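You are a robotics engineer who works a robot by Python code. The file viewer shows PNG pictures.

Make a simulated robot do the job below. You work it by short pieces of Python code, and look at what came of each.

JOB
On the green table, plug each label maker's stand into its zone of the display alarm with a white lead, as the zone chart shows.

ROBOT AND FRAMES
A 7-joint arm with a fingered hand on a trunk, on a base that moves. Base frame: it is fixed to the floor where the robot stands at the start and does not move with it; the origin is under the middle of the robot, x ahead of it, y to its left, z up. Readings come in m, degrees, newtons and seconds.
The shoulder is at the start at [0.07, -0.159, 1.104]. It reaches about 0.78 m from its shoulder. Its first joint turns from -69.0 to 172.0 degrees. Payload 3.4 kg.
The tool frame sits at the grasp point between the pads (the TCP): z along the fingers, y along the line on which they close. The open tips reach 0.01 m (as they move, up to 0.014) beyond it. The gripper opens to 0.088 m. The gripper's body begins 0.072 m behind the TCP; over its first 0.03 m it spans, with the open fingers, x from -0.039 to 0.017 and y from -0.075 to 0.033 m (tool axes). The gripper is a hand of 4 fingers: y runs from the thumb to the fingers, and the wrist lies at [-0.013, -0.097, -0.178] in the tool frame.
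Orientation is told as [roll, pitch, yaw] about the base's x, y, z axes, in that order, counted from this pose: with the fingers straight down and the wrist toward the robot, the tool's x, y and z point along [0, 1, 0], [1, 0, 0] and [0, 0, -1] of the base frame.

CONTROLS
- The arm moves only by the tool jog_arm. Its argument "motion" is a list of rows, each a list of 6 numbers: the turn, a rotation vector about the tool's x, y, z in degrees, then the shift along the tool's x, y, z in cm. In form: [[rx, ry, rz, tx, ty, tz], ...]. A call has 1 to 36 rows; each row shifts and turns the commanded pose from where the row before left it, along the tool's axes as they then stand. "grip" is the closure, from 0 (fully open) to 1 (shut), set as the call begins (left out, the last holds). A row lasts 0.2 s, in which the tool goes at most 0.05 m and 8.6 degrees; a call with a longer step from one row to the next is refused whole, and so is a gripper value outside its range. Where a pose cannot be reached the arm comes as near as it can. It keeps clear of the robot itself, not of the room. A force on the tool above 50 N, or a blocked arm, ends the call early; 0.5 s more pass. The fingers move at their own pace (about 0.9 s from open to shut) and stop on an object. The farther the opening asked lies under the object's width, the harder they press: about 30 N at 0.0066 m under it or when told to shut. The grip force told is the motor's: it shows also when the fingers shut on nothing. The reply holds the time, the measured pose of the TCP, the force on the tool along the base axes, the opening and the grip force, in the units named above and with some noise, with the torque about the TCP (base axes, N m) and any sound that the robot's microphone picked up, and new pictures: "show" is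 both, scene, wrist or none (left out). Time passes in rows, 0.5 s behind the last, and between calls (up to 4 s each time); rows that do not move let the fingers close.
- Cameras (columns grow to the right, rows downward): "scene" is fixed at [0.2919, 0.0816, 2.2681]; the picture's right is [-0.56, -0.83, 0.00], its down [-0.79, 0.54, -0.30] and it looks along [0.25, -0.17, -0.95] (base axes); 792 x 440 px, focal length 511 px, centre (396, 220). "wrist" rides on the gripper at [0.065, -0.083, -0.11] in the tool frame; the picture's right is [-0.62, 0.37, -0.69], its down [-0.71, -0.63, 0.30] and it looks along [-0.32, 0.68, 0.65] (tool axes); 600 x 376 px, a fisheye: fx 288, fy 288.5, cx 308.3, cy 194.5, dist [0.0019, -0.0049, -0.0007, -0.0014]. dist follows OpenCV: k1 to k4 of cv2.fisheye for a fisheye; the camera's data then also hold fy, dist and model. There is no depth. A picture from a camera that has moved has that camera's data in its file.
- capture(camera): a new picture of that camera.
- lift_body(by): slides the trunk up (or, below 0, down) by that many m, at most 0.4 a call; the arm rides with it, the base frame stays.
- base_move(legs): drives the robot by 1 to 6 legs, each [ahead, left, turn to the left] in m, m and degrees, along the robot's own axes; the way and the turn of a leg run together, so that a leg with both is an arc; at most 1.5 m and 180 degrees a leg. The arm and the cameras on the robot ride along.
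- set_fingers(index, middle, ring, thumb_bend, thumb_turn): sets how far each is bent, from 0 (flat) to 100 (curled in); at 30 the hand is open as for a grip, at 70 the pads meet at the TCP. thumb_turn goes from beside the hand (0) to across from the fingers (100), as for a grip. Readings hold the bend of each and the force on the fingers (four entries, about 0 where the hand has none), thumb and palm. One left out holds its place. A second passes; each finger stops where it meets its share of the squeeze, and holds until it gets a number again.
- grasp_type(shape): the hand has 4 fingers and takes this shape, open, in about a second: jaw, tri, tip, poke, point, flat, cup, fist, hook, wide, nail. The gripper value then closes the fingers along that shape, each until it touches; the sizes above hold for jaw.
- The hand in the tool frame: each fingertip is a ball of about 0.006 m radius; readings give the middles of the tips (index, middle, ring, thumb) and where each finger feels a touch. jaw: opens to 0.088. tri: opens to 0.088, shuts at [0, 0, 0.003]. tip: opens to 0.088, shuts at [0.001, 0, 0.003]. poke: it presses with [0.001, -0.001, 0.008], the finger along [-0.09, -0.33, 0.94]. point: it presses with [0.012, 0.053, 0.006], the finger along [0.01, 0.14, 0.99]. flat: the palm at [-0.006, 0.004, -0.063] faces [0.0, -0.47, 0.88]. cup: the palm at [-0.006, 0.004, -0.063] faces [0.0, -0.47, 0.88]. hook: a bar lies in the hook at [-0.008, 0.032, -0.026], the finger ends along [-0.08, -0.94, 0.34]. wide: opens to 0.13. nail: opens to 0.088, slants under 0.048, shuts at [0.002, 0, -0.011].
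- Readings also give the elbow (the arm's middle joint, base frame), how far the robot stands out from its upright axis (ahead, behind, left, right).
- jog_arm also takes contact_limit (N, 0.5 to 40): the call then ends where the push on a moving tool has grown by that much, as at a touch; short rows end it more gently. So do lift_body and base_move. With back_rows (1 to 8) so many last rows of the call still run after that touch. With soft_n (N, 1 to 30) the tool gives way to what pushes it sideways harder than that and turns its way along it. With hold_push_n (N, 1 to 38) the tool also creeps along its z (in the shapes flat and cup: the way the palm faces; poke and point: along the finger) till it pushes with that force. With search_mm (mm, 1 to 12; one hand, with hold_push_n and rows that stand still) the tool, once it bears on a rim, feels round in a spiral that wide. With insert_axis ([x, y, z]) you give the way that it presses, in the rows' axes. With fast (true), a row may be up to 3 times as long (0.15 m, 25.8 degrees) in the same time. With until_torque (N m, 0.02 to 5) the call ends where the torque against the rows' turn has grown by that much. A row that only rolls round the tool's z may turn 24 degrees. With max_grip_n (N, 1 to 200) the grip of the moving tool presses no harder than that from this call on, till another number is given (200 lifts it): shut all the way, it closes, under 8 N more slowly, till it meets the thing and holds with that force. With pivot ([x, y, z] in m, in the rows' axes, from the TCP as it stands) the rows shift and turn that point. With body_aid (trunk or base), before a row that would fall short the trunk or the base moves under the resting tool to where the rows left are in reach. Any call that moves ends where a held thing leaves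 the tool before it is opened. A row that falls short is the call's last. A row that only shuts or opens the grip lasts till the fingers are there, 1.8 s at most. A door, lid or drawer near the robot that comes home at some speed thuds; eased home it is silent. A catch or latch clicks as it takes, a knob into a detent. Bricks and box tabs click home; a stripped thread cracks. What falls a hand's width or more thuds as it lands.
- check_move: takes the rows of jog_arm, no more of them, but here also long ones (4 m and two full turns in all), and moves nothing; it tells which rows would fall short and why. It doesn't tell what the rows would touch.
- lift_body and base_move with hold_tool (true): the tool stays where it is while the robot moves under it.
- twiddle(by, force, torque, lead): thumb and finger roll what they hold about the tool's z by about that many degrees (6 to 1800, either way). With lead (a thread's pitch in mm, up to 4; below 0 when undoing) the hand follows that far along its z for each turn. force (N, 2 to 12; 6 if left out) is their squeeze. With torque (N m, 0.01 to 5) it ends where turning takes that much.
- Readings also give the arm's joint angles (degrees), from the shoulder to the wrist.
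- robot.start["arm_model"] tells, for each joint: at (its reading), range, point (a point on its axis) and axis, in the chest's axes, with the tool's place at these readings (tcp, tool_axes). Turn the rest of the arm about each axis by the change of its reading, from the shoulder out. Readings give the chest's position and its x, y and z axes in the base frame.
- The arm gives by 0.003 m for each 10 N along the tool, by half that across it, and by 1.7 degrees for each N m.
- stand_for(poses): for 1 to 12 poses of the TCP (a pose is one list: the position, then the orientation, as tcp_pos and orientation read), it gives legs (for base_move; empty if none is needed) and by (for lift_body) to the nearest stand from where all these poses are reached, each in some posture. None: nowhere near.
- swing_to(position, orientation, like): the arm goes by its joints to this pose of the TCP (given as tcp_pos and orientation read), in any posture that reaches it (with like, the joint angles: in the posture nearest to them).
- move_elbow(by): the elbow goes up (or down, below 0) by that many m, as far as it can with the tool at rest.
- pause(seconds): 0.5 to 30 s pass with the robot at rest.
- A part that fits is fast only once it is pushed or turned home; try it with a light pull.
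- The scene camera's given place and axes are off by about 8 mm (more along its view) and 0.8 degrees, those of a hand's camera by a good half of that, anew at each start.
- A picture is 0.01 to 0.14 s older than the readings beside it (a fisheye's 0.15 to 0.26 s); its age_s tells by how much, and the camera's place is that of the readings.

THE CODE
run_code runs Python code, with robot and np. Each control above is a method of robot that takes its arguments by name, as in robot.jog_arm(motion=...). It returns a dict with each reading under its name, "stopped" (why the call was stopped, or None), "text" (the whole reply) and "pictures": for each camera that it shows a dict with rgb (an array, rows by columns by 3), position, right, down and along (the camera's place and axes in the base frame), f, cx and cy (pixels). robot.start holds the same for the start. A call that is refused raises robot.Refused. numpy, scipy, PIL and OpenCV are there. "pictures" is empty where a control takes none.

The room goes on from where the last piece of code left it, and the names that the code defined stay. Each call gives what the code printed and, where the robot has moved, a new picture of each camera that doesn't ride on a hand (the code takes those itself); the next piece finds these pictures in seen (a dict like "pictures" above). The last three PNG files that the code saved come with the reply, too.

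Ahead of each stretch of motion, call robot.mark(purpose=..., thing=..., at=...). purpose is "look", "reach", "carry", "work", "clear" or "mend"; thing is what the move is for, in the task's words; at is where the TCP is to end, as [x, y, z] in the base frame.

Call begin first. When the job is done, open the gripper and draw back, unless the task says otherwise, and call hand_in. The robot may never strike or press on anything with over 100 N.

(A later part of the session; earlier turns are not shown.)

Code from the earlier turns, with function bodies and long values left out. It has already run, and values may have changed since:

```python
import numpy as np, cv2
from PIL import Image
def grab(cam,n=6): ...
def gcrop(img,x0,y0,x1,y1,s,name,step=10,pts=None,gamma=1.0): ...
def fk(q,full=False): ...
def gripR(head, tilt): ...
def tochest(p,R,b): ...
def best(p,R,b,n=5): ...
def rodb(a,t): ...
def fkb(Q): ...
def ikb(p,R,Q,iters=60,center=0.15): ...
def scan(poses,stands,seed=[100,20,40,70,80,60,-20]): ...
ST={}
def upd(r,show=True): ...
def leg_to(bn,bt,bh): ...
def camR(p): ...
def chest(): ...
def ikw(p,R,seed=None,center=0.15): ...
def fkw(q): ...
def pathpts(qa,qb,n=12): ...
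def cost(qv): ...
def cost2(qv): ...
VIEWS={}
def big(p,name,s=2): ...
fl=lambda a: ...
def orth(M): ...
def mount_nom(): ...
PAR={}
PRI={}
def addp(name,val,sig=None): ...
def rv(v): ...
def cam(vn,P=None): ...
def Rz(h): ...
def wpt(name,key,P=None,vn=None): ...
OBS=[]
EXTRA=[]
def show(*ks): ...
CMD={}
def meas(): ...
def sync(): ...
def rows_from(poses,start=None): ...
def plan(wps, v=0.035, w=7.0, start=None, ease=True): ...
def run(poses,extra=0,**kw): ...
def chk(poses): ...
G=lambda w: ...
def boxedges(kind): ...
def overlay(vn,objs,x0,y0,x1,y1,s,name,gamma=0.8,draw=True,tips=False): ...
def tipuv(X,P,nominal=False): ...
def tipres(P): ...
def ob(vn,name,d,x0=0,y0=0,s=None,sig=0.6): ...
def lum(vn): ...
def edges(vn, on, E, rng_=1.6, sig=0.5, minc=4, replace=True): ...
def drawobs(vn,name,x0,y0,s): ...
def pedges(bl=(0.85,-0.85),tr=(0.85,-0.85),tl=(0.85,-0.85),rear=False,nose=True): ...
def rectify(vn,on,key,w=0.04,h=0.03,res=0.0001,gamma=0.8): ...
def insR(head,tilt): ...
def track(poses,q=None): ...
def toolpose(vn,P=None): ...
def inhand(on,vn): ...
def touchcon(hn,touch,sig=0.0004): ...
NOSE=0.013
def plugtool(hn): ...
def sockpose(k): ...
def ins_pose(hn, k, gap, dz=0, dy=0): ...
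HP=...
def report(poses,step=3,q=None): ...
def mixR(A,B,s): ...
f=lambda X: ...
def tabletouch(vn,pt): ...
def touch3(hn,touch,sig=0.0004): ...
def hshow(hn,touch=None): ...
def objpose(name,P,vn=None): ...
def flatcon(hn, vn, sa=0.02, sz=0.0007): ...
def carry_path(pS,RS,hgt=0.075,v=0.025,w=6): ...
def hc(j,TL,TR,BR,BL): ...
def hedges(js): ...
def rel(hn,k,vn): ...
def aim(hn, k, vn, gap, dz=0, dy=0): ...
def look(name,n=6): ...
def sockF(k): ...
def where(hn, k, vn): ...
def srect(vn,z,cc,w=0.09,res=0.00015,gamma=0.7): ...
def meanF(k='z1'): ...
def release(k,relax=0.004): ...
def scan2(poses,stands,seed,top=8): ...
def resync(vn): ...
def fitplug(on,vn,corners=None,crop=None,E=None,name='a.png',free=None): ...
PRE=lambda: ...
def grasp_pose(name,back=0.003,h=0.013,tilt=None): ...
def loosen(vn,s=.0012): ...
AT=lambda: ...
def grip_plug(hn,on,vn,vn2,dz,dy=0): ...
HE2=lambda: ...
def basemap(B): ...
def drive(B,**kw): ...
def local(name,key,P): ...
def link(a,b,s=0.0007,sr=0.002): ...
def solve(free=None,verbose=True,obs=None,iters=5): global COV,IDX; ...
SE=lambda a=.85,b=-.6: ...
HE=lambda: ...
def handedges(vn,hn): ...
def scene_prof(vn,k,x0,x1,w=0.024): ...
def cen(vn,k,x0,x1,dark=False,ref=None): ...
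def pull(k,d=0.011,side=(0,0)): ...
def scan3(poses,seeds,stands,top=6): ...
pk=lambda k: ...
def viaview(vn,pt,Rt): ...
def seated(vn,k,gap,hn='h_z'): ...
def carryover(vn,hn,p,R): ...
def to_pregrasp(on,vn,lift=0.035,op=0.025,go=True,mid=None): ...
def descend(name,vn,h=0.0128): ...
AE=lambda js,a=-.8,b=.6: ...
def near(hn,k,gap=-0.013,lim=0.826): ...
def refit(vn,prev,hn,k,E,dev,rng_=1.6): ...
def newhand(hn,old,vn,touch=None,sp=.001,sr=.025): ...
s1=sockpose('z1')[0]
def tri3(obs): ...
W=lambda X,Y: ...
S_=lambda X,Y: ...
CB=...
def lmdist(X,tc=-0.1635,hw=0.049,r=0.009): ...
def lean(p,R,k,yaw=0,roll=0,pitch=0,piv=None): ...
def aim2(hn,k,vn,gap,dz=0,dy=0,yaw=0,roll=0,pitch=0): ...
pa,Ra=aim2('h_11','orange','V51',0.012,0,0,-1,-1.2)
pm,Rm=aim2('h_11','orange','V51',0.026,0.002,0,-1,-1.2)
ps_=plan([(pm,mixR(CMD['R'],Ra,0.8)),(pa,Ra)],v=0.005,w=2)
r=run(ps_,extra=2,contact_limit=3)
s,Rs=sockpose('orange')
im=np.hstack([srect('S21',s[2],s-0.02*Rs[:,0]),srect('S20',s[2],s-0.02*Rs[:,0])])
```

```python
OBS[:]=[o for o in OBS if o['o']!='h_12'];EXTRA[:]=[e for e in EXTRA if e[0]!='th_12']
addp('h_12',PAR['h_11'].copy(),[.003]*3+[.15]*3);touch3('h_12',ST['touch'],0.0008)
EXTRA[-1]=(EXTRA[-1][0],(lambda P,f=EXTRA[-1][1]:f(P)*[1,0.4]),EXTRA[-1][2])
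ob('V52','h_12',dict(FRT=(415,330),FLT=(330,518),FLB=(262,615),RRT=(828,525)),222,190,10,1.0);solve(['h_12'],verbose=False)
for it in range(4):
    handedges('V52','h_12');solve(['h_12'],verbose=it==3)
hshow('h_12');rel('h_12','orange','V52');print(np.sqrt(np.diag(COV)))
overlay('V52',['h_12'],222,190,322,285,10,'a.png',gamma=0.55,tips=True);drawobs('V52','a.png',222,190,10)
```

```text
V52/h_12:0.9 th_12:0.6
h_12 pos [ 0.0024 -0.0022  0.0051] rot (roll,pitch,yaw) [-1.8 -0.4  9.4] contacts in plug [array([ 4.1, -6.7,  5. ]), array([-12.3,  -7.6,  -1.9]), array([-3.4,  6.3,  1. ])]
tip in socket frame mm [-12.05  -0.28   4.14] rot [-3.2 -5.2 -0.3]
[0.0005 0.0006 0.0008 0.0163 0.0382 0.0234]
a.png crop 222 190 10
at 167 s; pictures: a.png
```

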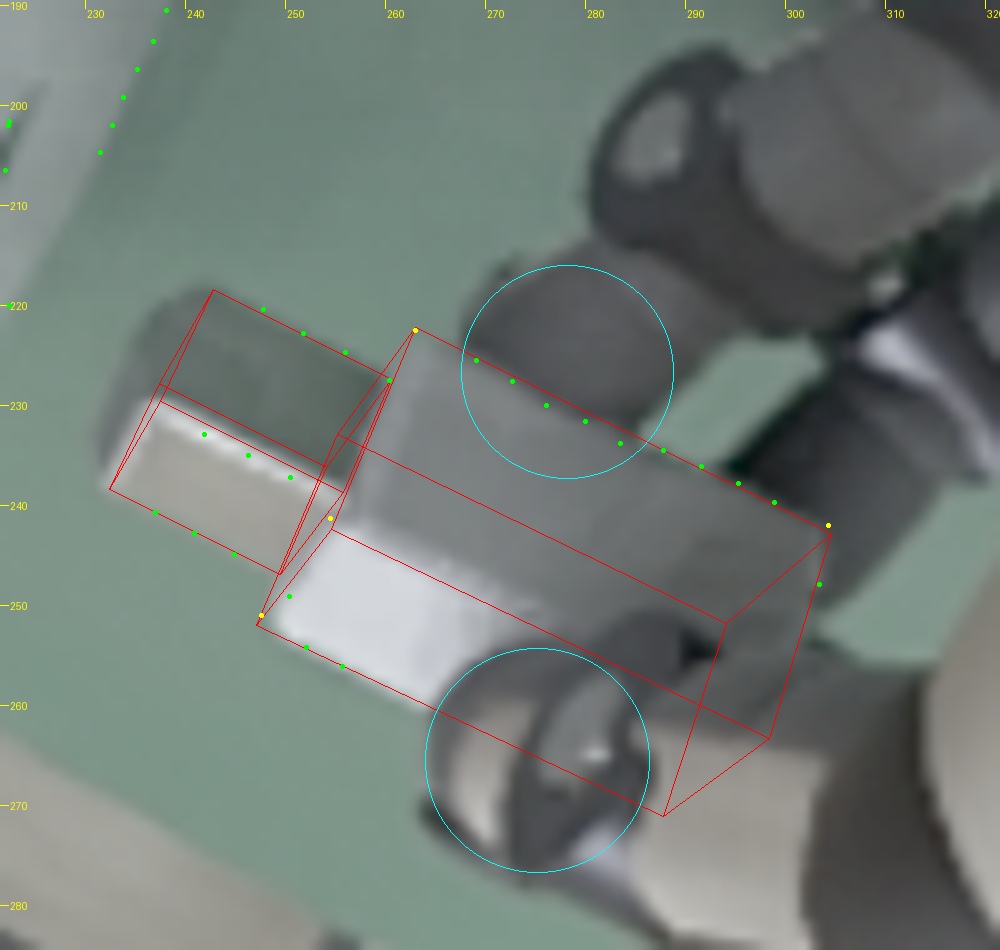

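```python
print(PAR['hole'],PAR['plug'])
pv,Rv=toolpose('V52');a,Ra_=plugtool('h_12')
def tipT(hn): a,Ra=plugtool(hn);return a+Ra[:,0]*(PAR['plug'][0]/2+NOSE)
def pose_tip(hn,k,vn,tip,yaw=0,roll=0,pitch=0):
    s,Rs=sockpose(k);R=lean(np.zeros(3),toolpose(vn)[1],k,yaw,roll,pitch)[1];return s+Rs@np.array(tip)-R@tipT(hn),R
def pose_ctr(hn,k,vn,gap,yaw=0,roll=0,pitch=0,dy=0,dz=0):
    s,Rs=sockpose(k);R=lean(np.zeros(3),toolpose(vn)[1],k,yaw,roll,pitch)[1];return s+Rs@np.array([-gap-NOSE-PAR['plug'][0]/2,dy,dz])-R@plugtool(hn)[0],R
for nm,(p,R) in dict(entry=pose_tip('h_12','orange','V52',[0.003,0,0],-0.5,1,2.5),mid=pose_ctr('h_12','orange','V52',-0.008,-2,-0.5,1),fin0=pose_ctr('h_12','orange','V52',-0.015,0,0,0),fin=pose_ctr('h_12','orange','V52',-0.015,-3,-1.5,0),fin2=pose_ctr('h_12','orange','V52',-0.015,-3,-1,1)).items():
    print(nm,round(1000*lmdist(p+CB@R.T),1),(p+HP@R.T)[:,2].min())
```

```text
[0.0133 0.0094 0.1921 0.0239] [0.0258 0.0132 0.0147 0.0107 0.0074 0.0123]
entry 6.9 0.8541605072097029
mid 10.7 0.8562782933656022
fin0 5.1 0.855678772339752
fin 11.0 0.8568919407561785
fin2 8.6 0.8566826315112409
at 167 s; pictures: none, as the robot has not moved
```

```python
s,Rs=sockpose('orange')
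pa,Ra=viaview('V52',*pose_tip('h_12','orange','V52',[-0.0045,-0.0004,0.0],-0.5,0.7,2.0))
p0,R0=CMD['p'],CMD['R'];d=Rs.T@(pa-p0);print(d)
ps_=[(p0+Rs@(d*[f,g,g]),mixR(R0,Ra,g)) for f,g in((0.3,0.5),(0.68,0.9),(1,1))]
r=run(ps_,extra=2,contact_limit=3);print(r['finger forces'],r['touch'])
look('V54');resync('V54')
addp('v_V54',PAR['v_V52'].copy(),[.005]*3+[.003]*3);loosen('V54',.005);link('V52','V54')
VIEWS['S22']=grab('scene',10)
im=np.hstack([srect('S22',s[2],s-0.02*Rs[:,0]),srect('S21',s[2],s-0.02*Rs[:,0])]);Image.fromarray(im).save('c.png')
for a,b in((-0.014,-0.008),(-0.025,-0.019)): print(a,b,cen('S22','orange',a,b,ref='S20'))
overlay('V54',['orange','h_12'],212,185,322,285,9,'a.png',gamma=0.55)
overlay('V54',['orange','h_12'],212,185,322,285,9,'b.png',gamma=0.55,draw=False)
```

```text
[ 0.0074  0.0002 -0.0031]
t 168.3 stop None p [0.7506, 0.2819, 0.8932] o [-62.5, 83.7, -154.7] F [-0.6, -0.9, -0.7] T [-0.02, 0.0, -0.02] w 0.008 gf 19.6 q [71.5, 9.3, 97.6, 66.7, 81.9, 37.2, -6.4]
    ['mean force: [0.33, -0.52, -0.85]', 'touch: [[0.0072, 0.0044, 0.0034], [-0.0082, 0.0064, 0.0015], -, [0.0003, -0.0084, 0.0021]]', "joints allow a turn about the tool's z of: [60.0, -170.0]"]
   err mm [-0.8 -0.4  1.1] deg [-0.08  0.1   0.13]
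[10.9, 8.2, 0.0, 0.0, 19.0, 0.0] [[0.0072, 0.0044, 0.0034], [-0.0082, 0.0064, 0.0015], None, [0.0003, -0.0084, 0.0021]]
-0.014 -0.008 (array([-1. , -3.8]), np.float64(-2.4))
-0.025 -0.019 (array([ 8.8, -7.2]), np.float64(0.8))
a.png crop 212 185 9
b.png crop 212 185 9
at 168 s; pictures: scene, c.png, a.png, b.png
```

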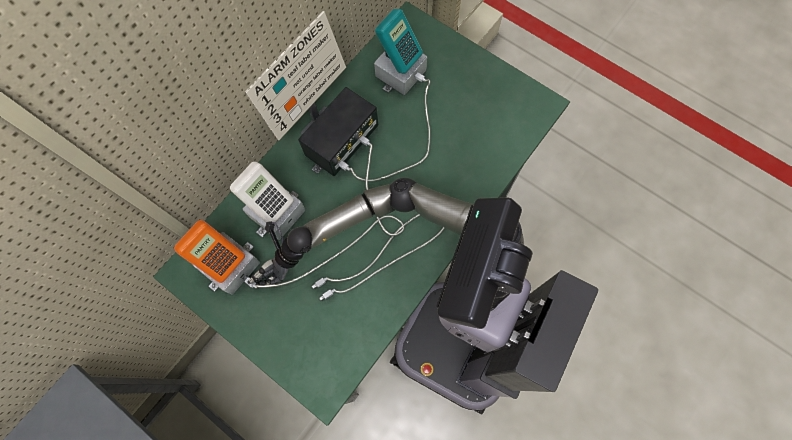

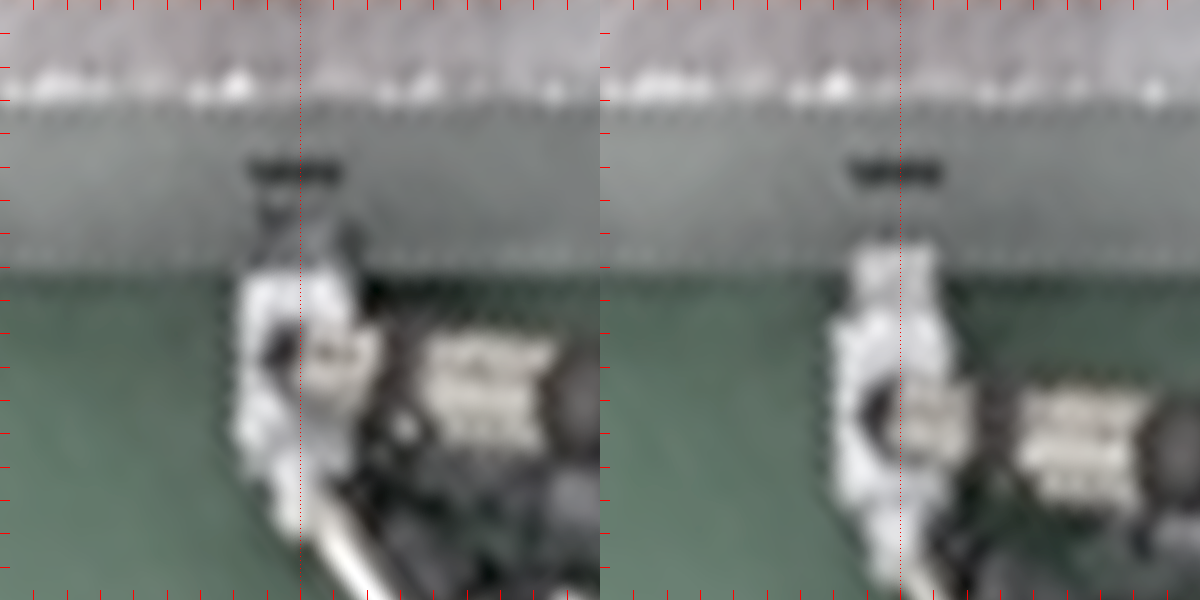

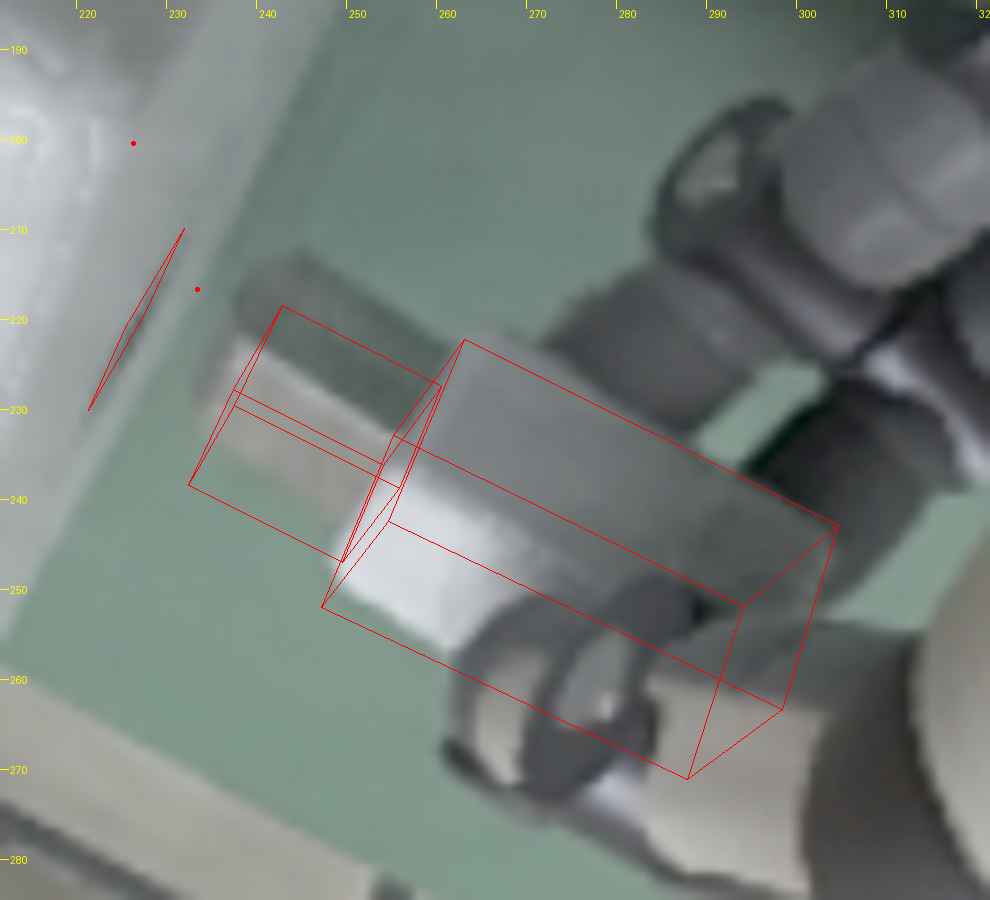

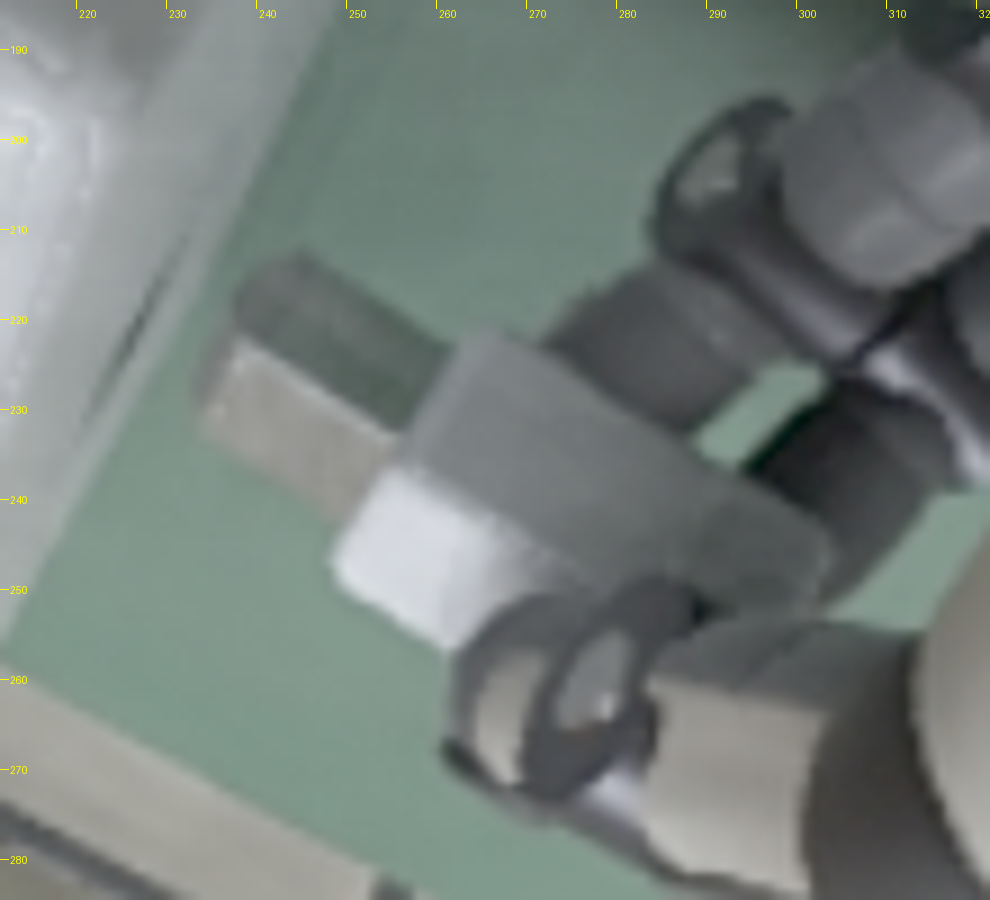

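```python
newhand('h_13','h_11','V54',sp=.001,sr=.03)
for it in range(4):
    edges('V54','orange',SE(),rng_=1.6);solve(['v_V54'],verbose=it==3)
print(PAR['v_V54']);rel('h_13','orange','V54')
overlay('V54',['orange','h_13'],212,185,322,285,9,'a.png',gamma=0.55);drawobs('V54','a.png',212,185,9)
# is it still moving? compare single frames
ims=[robot.capture(camera='wrist')['pictures']['wrist']['rgb'][200:270,225:315] for i in range(4)]
Image.fromarray(cv2.resize(np.vstack([np.hstack(ims[:2]),np.hstack(ims[2:])]),None,fx=6,fy=6,interpolation=cv2.INTER_CUBIC)).save('b.png')
```

```text
V54/h_13:0.8 th_13:1.3
h_13 pos [ 0.0032 -0.0017  0.0049] rot (roll,pitch,yaw) [-1.7 -2.6  2.9] contacts in plug [array([ 3. , -6.3,  2.5]), array([-12.3,  -7.5,  -0.4]), array([-3.3,  6.8,  2. ])]
V54/h_13:0.8 V54/orange:0.6 lV52V54:0.4
[ 0.0004 -0.0015 -0.0048  0.0005  0.0003 -0.0021]
tip in socket frame mm [-4.56 -1.86 -2.59] rot [-2.6  3.3 -3. ]
a.png crop 212 185 9
at 168 s; pictures: a.png, b.png
```

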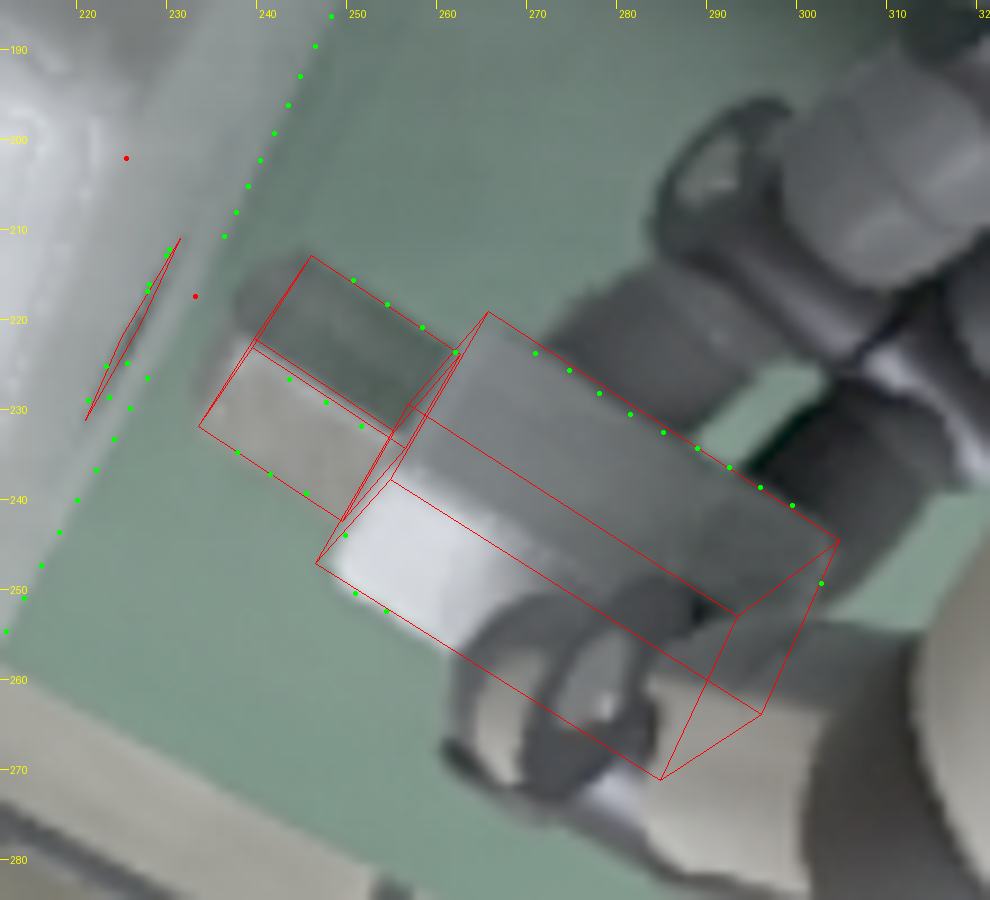

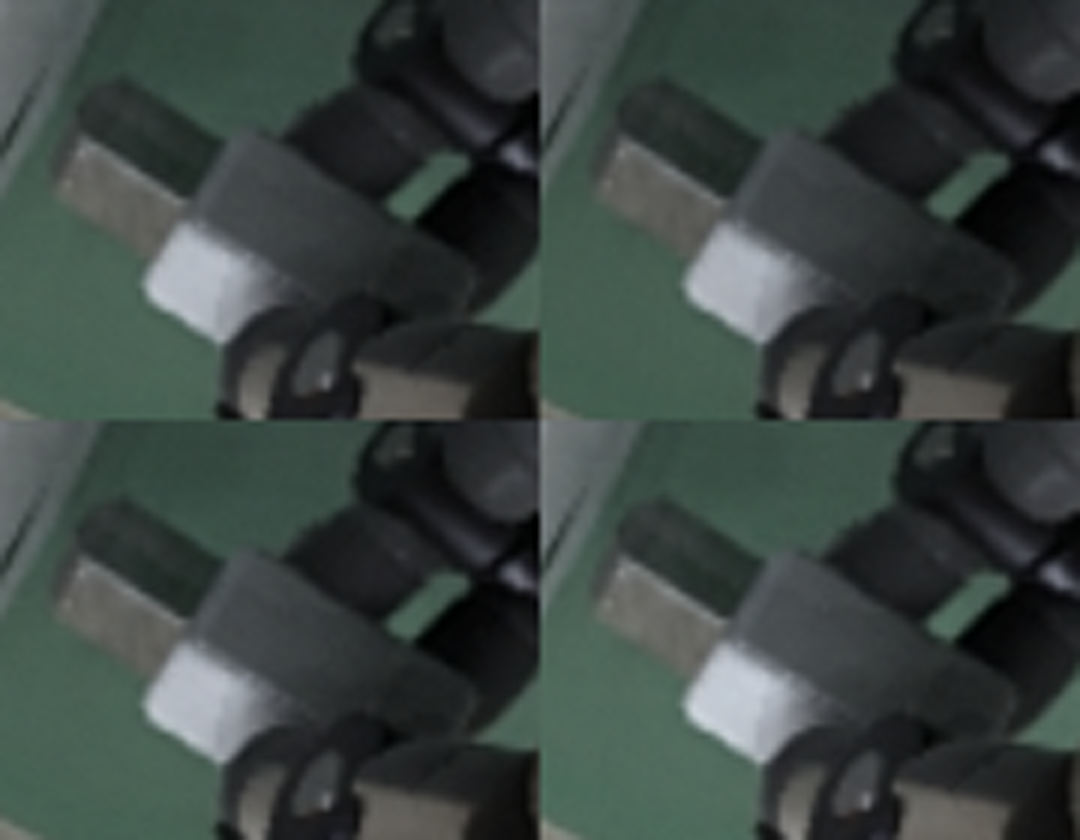

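```python
pa,Ra=viaview('V54',*pose_tip('h_13','orange','V54',[-0.0025,-0.0011,0.0002],0.5,0.0,-2.5))
p0,R0=CMD['p'],CMD['R'];d=Rs.T@(pa-p0);print(d)
ps_=[(p0+Rs@(d*[f,g,g]),mixR(R0,Ra,g)) for f,g in((0.2,0.4),(0.55,0.8),(1,1))]
r=run(ps_,extra=2,contact_limit=3);print(r['finger forces'],r['touch'])
look('V55');resync('V55')
addp('v_V55',PAR['v_V54'].copy(),[.005]*3+[.003]*3);loosen('V55',.005);link('V54','V55')
VIEWS['S23']=grab('scene',10)
im=np.hstack([srect('S23',s[2],s-0.02*Rs[:,0]),srect('S22',s[2],s-0.02*Rs[:,0])]);Image.fromarray(im).save('c.png')
for a,b in((-0.022,-0.016),): print(a,b,cen('S23','orange',a,b,ref='S20'))
newhand('h_14','h_13','V55',sp=.001,sr=.03)
for it in range(4):
    edges('V55','orange',SE(),rng_=1.6);solve(['v_V55'],verbose=it==3)
print(PAR['v_V55']);rel('h_14','orange','V55')
overlay('V55',['orange','h_14'],212,185,322,285,9,'a.png',gamma=0.55)
```

```text
[0.0021 0.0005 0.0014]
t 169.5 stop None p [0.7516, 0.2822, 0.8927] o [-58.7, 86.3, -150.5] F [0.1, 0.4, -0.9] T [-0.02, -0.02, 0.01] w 0.008 gf 19.9 q [71.6, 9.4, 96.9, 67.1, 80.0, 35.6, -6.5]
    ['mean force: [0.4, -0.21, -0.3]', 'touch: [[0.0075, 0.0044, 0.0033], [-0.0082, 0.0067, 0.0019], -, [0.0001, -0.0083, 0.0022]]', "joints allow a turn about the tool's z of: [60.0, -160.0]"]
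   err mm [-0.9 -1.3 -2.3] deg [ 0.08 -0.05 -0.11]
[10.9, 8.1, 0.1, 0.0, 18.9, 0.0] [[0.0075, 0.0044, 0.0033], [-0.0082, 0.0067, 0.0019], None, [0.0001, -0.0083, 0.0022]]
-0.022 -0.016 (array([10.2, -5.6]), np.float64(2.3))
V55/h_14:0.8 th_14:1.5
h_14 pos [ 0.0033 -0.0018  0.0048] rot (roll,pitch,yaw) [-2.  -3.4  3.4] contacts in plug [array([ 3.2, -6.5,  2.4]), array([-12.3,  -7.7,  -0.8]), array([-3.4,  6.7,  1.8])]
V55/h_14:0.8 V55/orange:1.0 lV54V55:0.3
[ 0.0004 -0.0014 -0.0045  0.0003  0.0004 -0.001 ]
tip in socket frame mm [-3.61 -2.17 -1.17] rot [-2.8  0.2 -3.3]
a.png crop 212 185 9
at 170 s; pictures: scene, c.png, a.png
```

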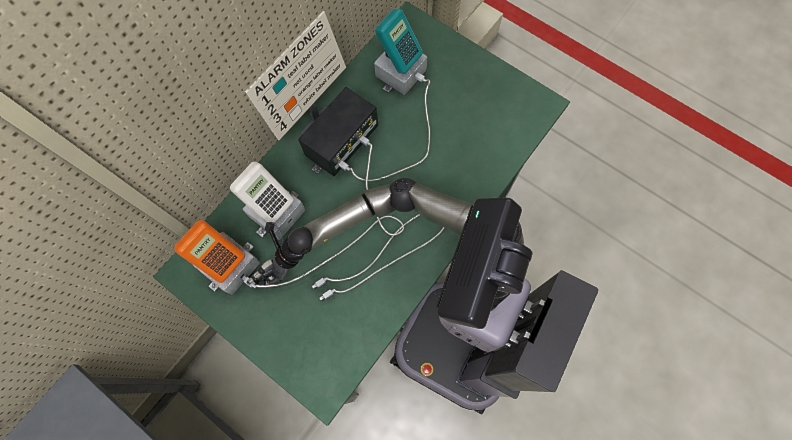

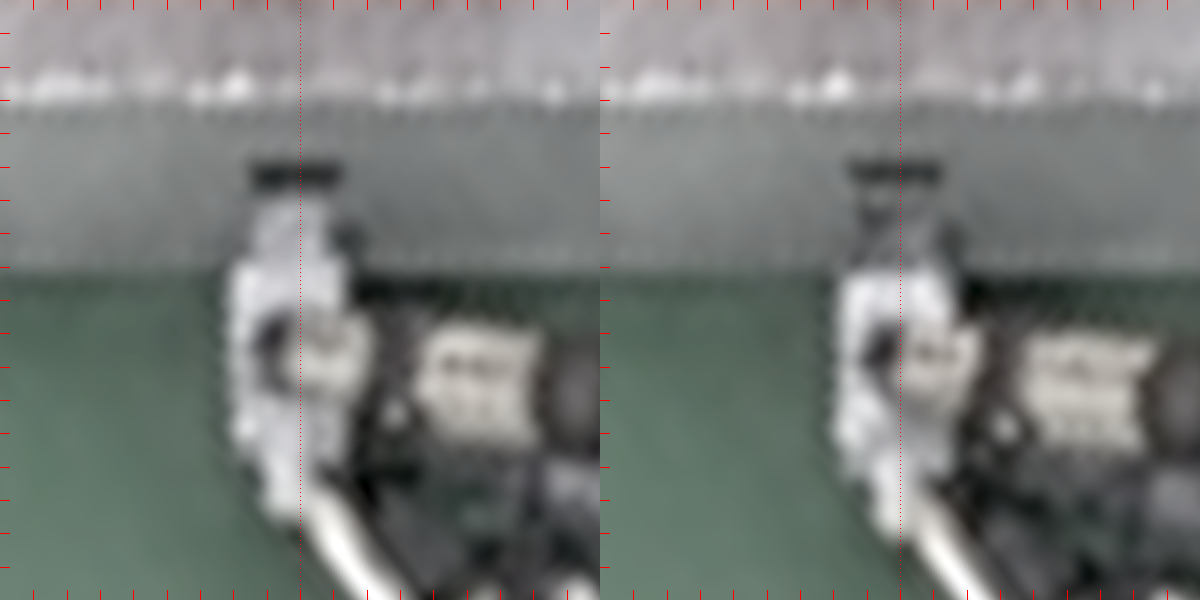

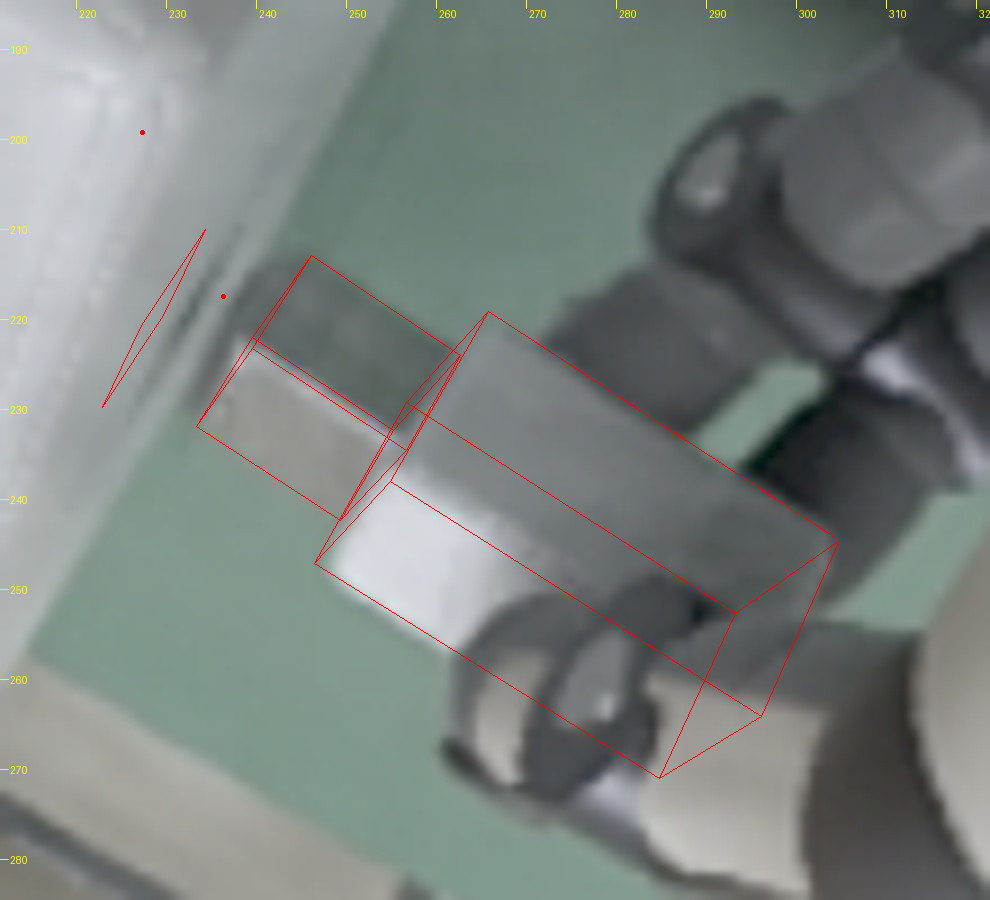

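```python
OBS[:]=[o for o in OBS if not(o['v']=='V55' and o['o']=='orange')]
PAR['v_V55'][:3]+=0.0016*Rs[:,0];link('V54','V55',0.0012)
for it in range(4):
    edges('V55','orange',SE(),rng_=1.6);solve(['v_V55'],verbose=it==3)
print(PAR['v_V55']);rel('h_14','orange','V55')
overlay('V55',['orange','h_14'],215,198,265,248,16,'a.png',gamma=0.8);drawobs('V55','a.png',215,198,16)
overlay('V55',['orange','h_14'],215,198,265,248,16,'b.png',gamma=0.8,draw=False)
```

```text
V55/h_14:0.8 V55/orange:0.6 lV54V55:0.7
[ 0.0019 -0.0017 -0.0052 -0.0002  0.0019 -0.0031]
tip in socket frame mm [-2.18 -2.97 -1.92] rot [-2.8  0.3 -3.4]
a.png crop 215 198 16
b.png crop 215 198 16
at 170 s; pictures: a.png, b.png
```

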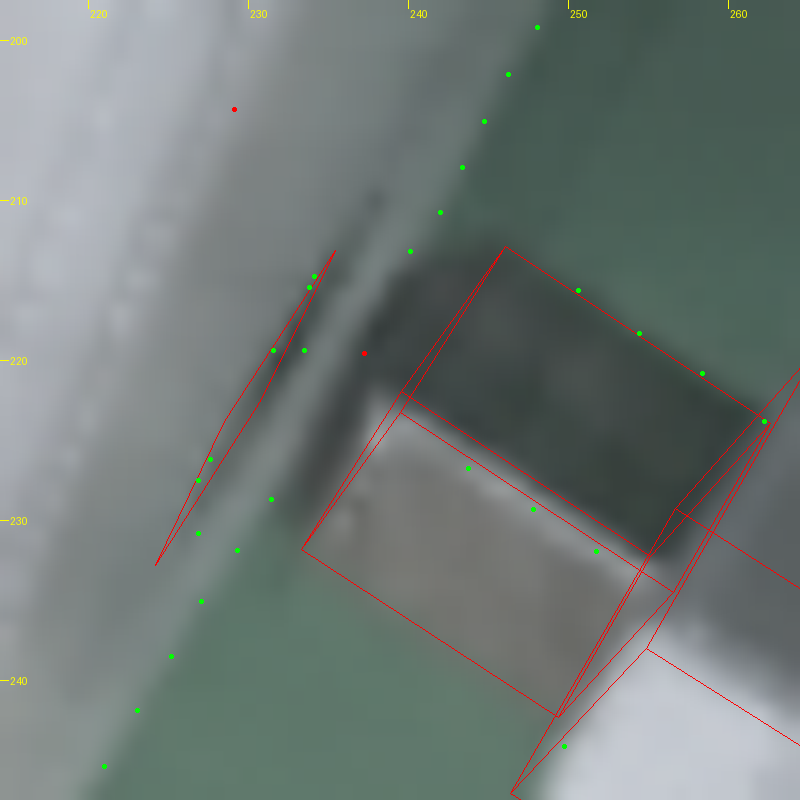

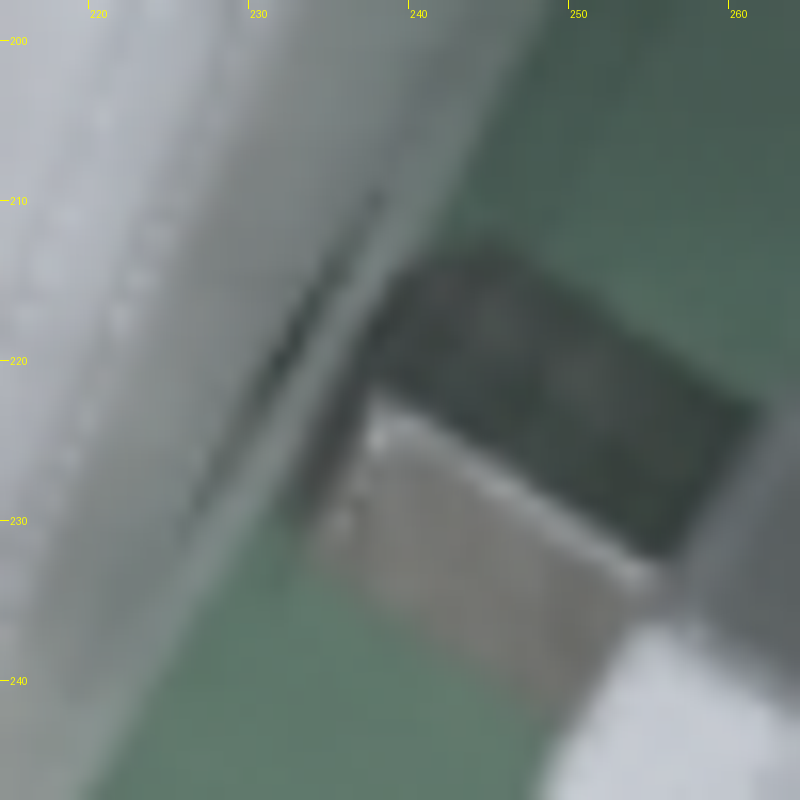

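```python
OBS[:]=[o for o in OBS if not(o['v']=='V55' and o['o']=='orange')]
p,R=objpose('h_14',PAR,'V55');tip=p+R[:,0]*(PAR['plug'][0]/2+NOSE);PAR['v_V55'][:3]+=s+Rs@[-0.0028,0.0006,-0.0012]-tip;rel('h_14','orange','V55')
robot.mark(purpose='work',thing="push the plug into the orange label maker's stand",at=fl(CMD['p']+Rs[:,0]*0.016))
p0=CMD['p'].copy();R=CMD['R']
ps_=[(p0+Rs@[0.0004,-0.0003,0.0008],R),(p0+Rs@[0.001,-0.0004,0.0012],R)]+[(p0+Rs@[0.001*i,-0.0004,0.0012],R) for i in range(2,9)]
r=run(ps_,extra=2,contact_limit=5);print(r['finger forces'],r['touch'],sockF('orange'),where('h_14','orange','V55'))
look('V56');overlay('V56',[],212,185,322,285,9,'a.png',gamma=0.6,draw=False)
VIEWS['S24']=grab('scene',10)
im=np.hstack([srect('S24',s[2],s-0.02*Rs[:,0]),srect('S23',s[2],s-0.02*Rs[:,0])]);Image.fromarray(im).save('c.png')
gcrop(VIEWS['S24']['rgb'],240,195,320,275,10,'b.png',step=10,gamma=0.7)
```

```text
tip in socket frame mm [-2.8  0.6 -1.2] rot [-2.8  0.3 -3.4]
t 171.9 stop None p [0.7584, 0.2841, 0.8947] o [-58.0, 86.4, -149.9] F [-2.7, -2.7, -0.4] T [0.0, 0.0, 0.0] w 0.0081 gf 19.9 q [71.6, 8.6, 97.6, 64.6, 82.1, 36.1, -9.6]
    ['mean force: [-2.29, -2.03, -0.57]', 'touch: [[0.007, 0.0046, 0.003], [-0.0082, 0.0066, 0.0022], -, [-0.0002, -0.0082, 0.002]]', "joints allow a turn about the tool's z of: [50.0, -160.0]"]
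   err mm [-0.9 -0.5  0.5] deg [-0.01 -0.08 -0.14]
[11.4, 8.5, 0.1, 0.0, 19.0, 0.0] [[0.007, 0.0046, 0.003], [-0.0082, 0.0066, 0.0022], None, [-0.0002, -0.0082, 0.002]] (array([-3.4, -1.7, -0.4]), array([0., 0., 0.])) [ 4.1 -0.1  0.5]
a.png crop 212 185 9
at 172 s; pictures: scene, a.png, c.png, b.png
```

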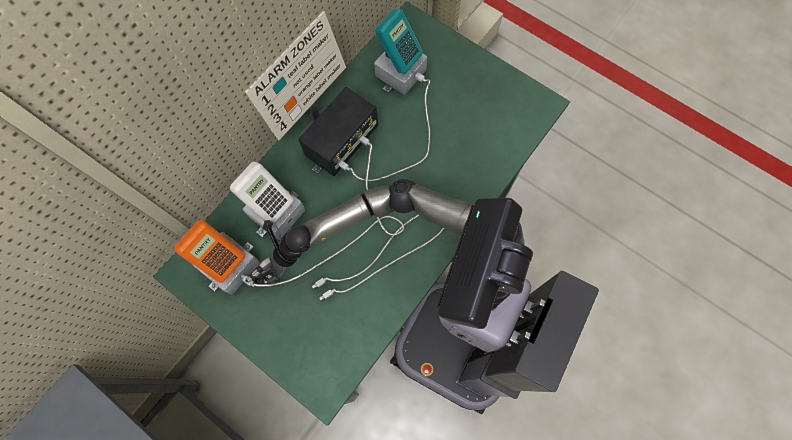

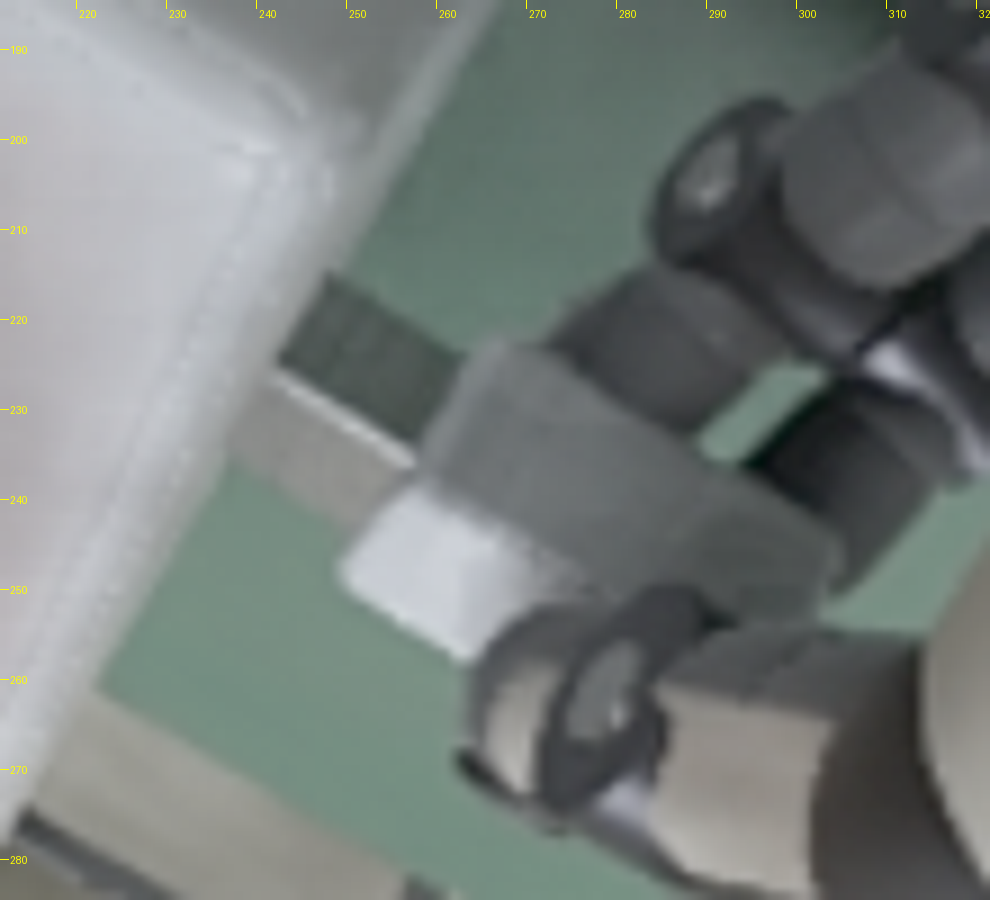

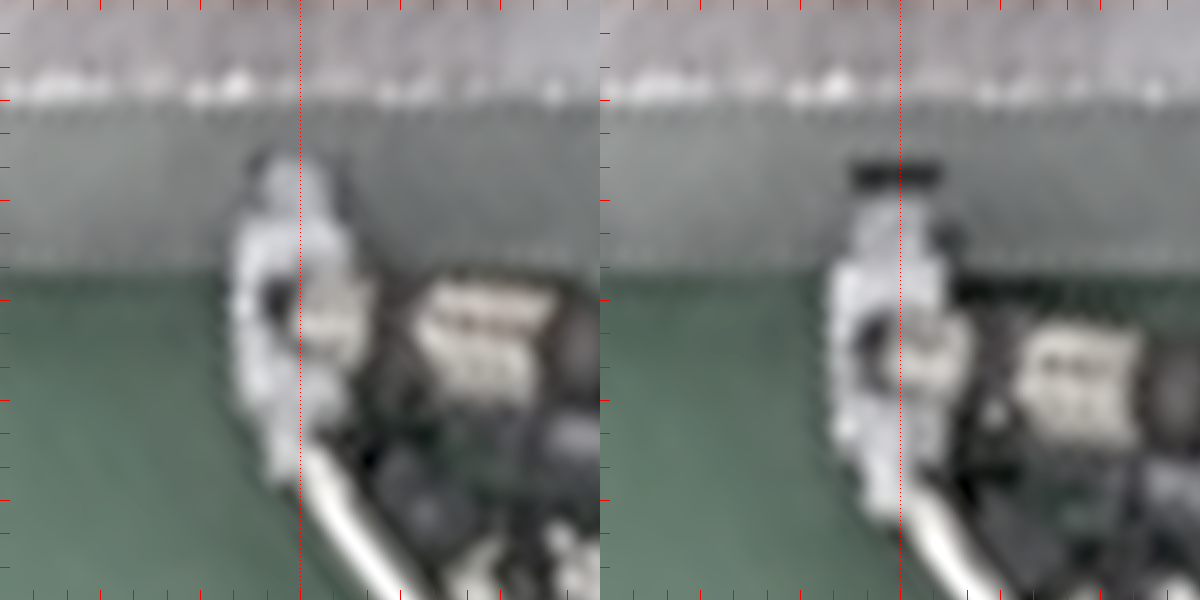

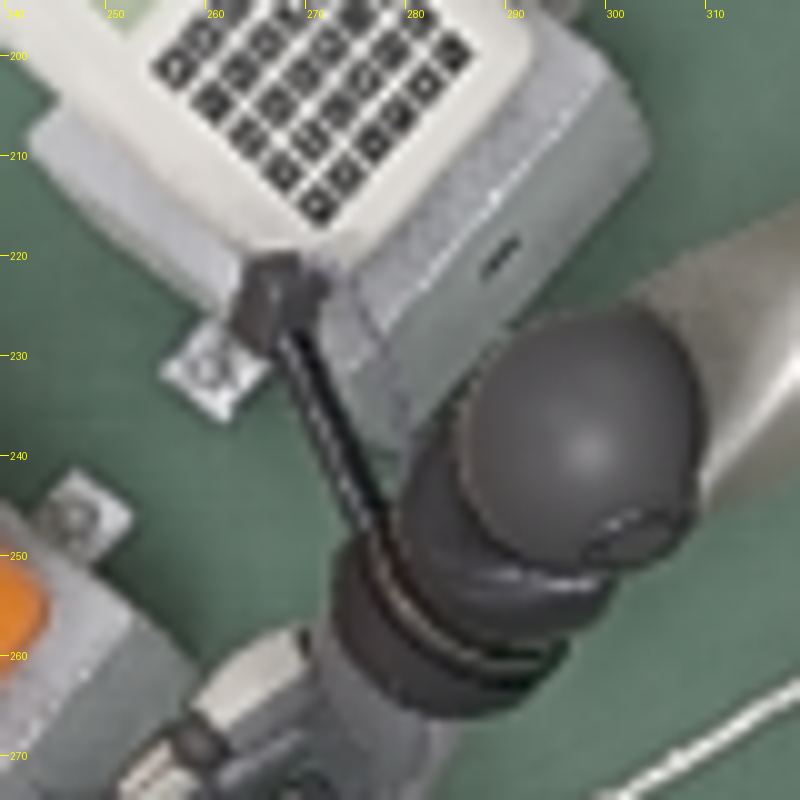

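```python
p0=CMD['p'].copy();R0=CMD['R'].copy();off=PAR['v_V55'][:3]
ps_=[]
for i in range(1,15):
    f=min(i/9,1);ps_.append((p0+Rs@[0.001*i,0.00005*i,0.00003*i],lean(p0,R0,'orange',-2.2*f,-1.5*f,0)[1]))
for i in(0,4,8,10):
    p,R=ps_[i];print(i,round(1000*lmdist(p+off+CB@R.T),1),round(1000*lmdist(p+[0,0,-0.005]+CB@R.T),1))
r=run(ps_,extra=3,contact_limit=15);print(r['finger forces'],r['touch'],r['fingertips'],sockF('orange'),where('h_14','orange','V55'))
look('V57');overlay('V57',[],230,190,340,290,8,'a.png',gamma=0.6,draw=False)
VIEWS['S25']=grab('scene',10)
im=np.hstack([srect('S25',s[2],s-0.02*Rs[:,0]),srect('S25',s[2],s1-0.02*Rs[:,0])]);Image.fromarray(im).save('c.png')
gcrop(VIEWS['S25']['rgb'],240,195,320,275,10,'b.png',step=10,gamma=0.7)
```

```text
0 11.8 11.1
4 11.9 11.2
8 12.1 11.3
10 11.1 10.3
t 175.8 stop None p [0.769, 0.2883, 0.8932] o [-40.5, 85.6, -134.2] F [-9.7, -6.1, -1.1] T [0.01, 0.02, 0.03] w 0.0081 gf 20.1 q [72.7, 6.8, 97.1, 61.4, 81.7, 36.9, -8.2]
    ['mean force: [-12.54, -7.0, -2.31]', 'touch: [[0.0074, 0.0064, 0.0029], [-0.008, 0.0068, 0.0019], -, [-0.0008, -0.0078, 0.0026]]', "joints allow a turn about the tool's z of: [50.0, -150.0]", 'heard: snap']
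   err mm [-3.4 -1.4 -1.4] deg [-0.02  0.24  0.3 ]
[11.7, 8.9, 0.0, 0.1, 19.1, 0.0] [[0.0074, 0.0064, 0.0029], [-0.008, 0.0068, 0.0019], None, [-0.0008, -0.0078, 0.0026]] [[0.0066, 0.0087, 0.0038], [-0.0085, 0.0105, 0.0035], [-0.0208, -0.0028, -0.0548], [-0.0009, -0.0109, 0.002]] (array([-11.1,  -2.8,  -1.1]), array([0.02, 0.02, 0.03])) [15.6 -0.3 -1.2]
a.png crop 230 190 8
at 176 s; pictures: scene, a.png, c.png, b.png
```

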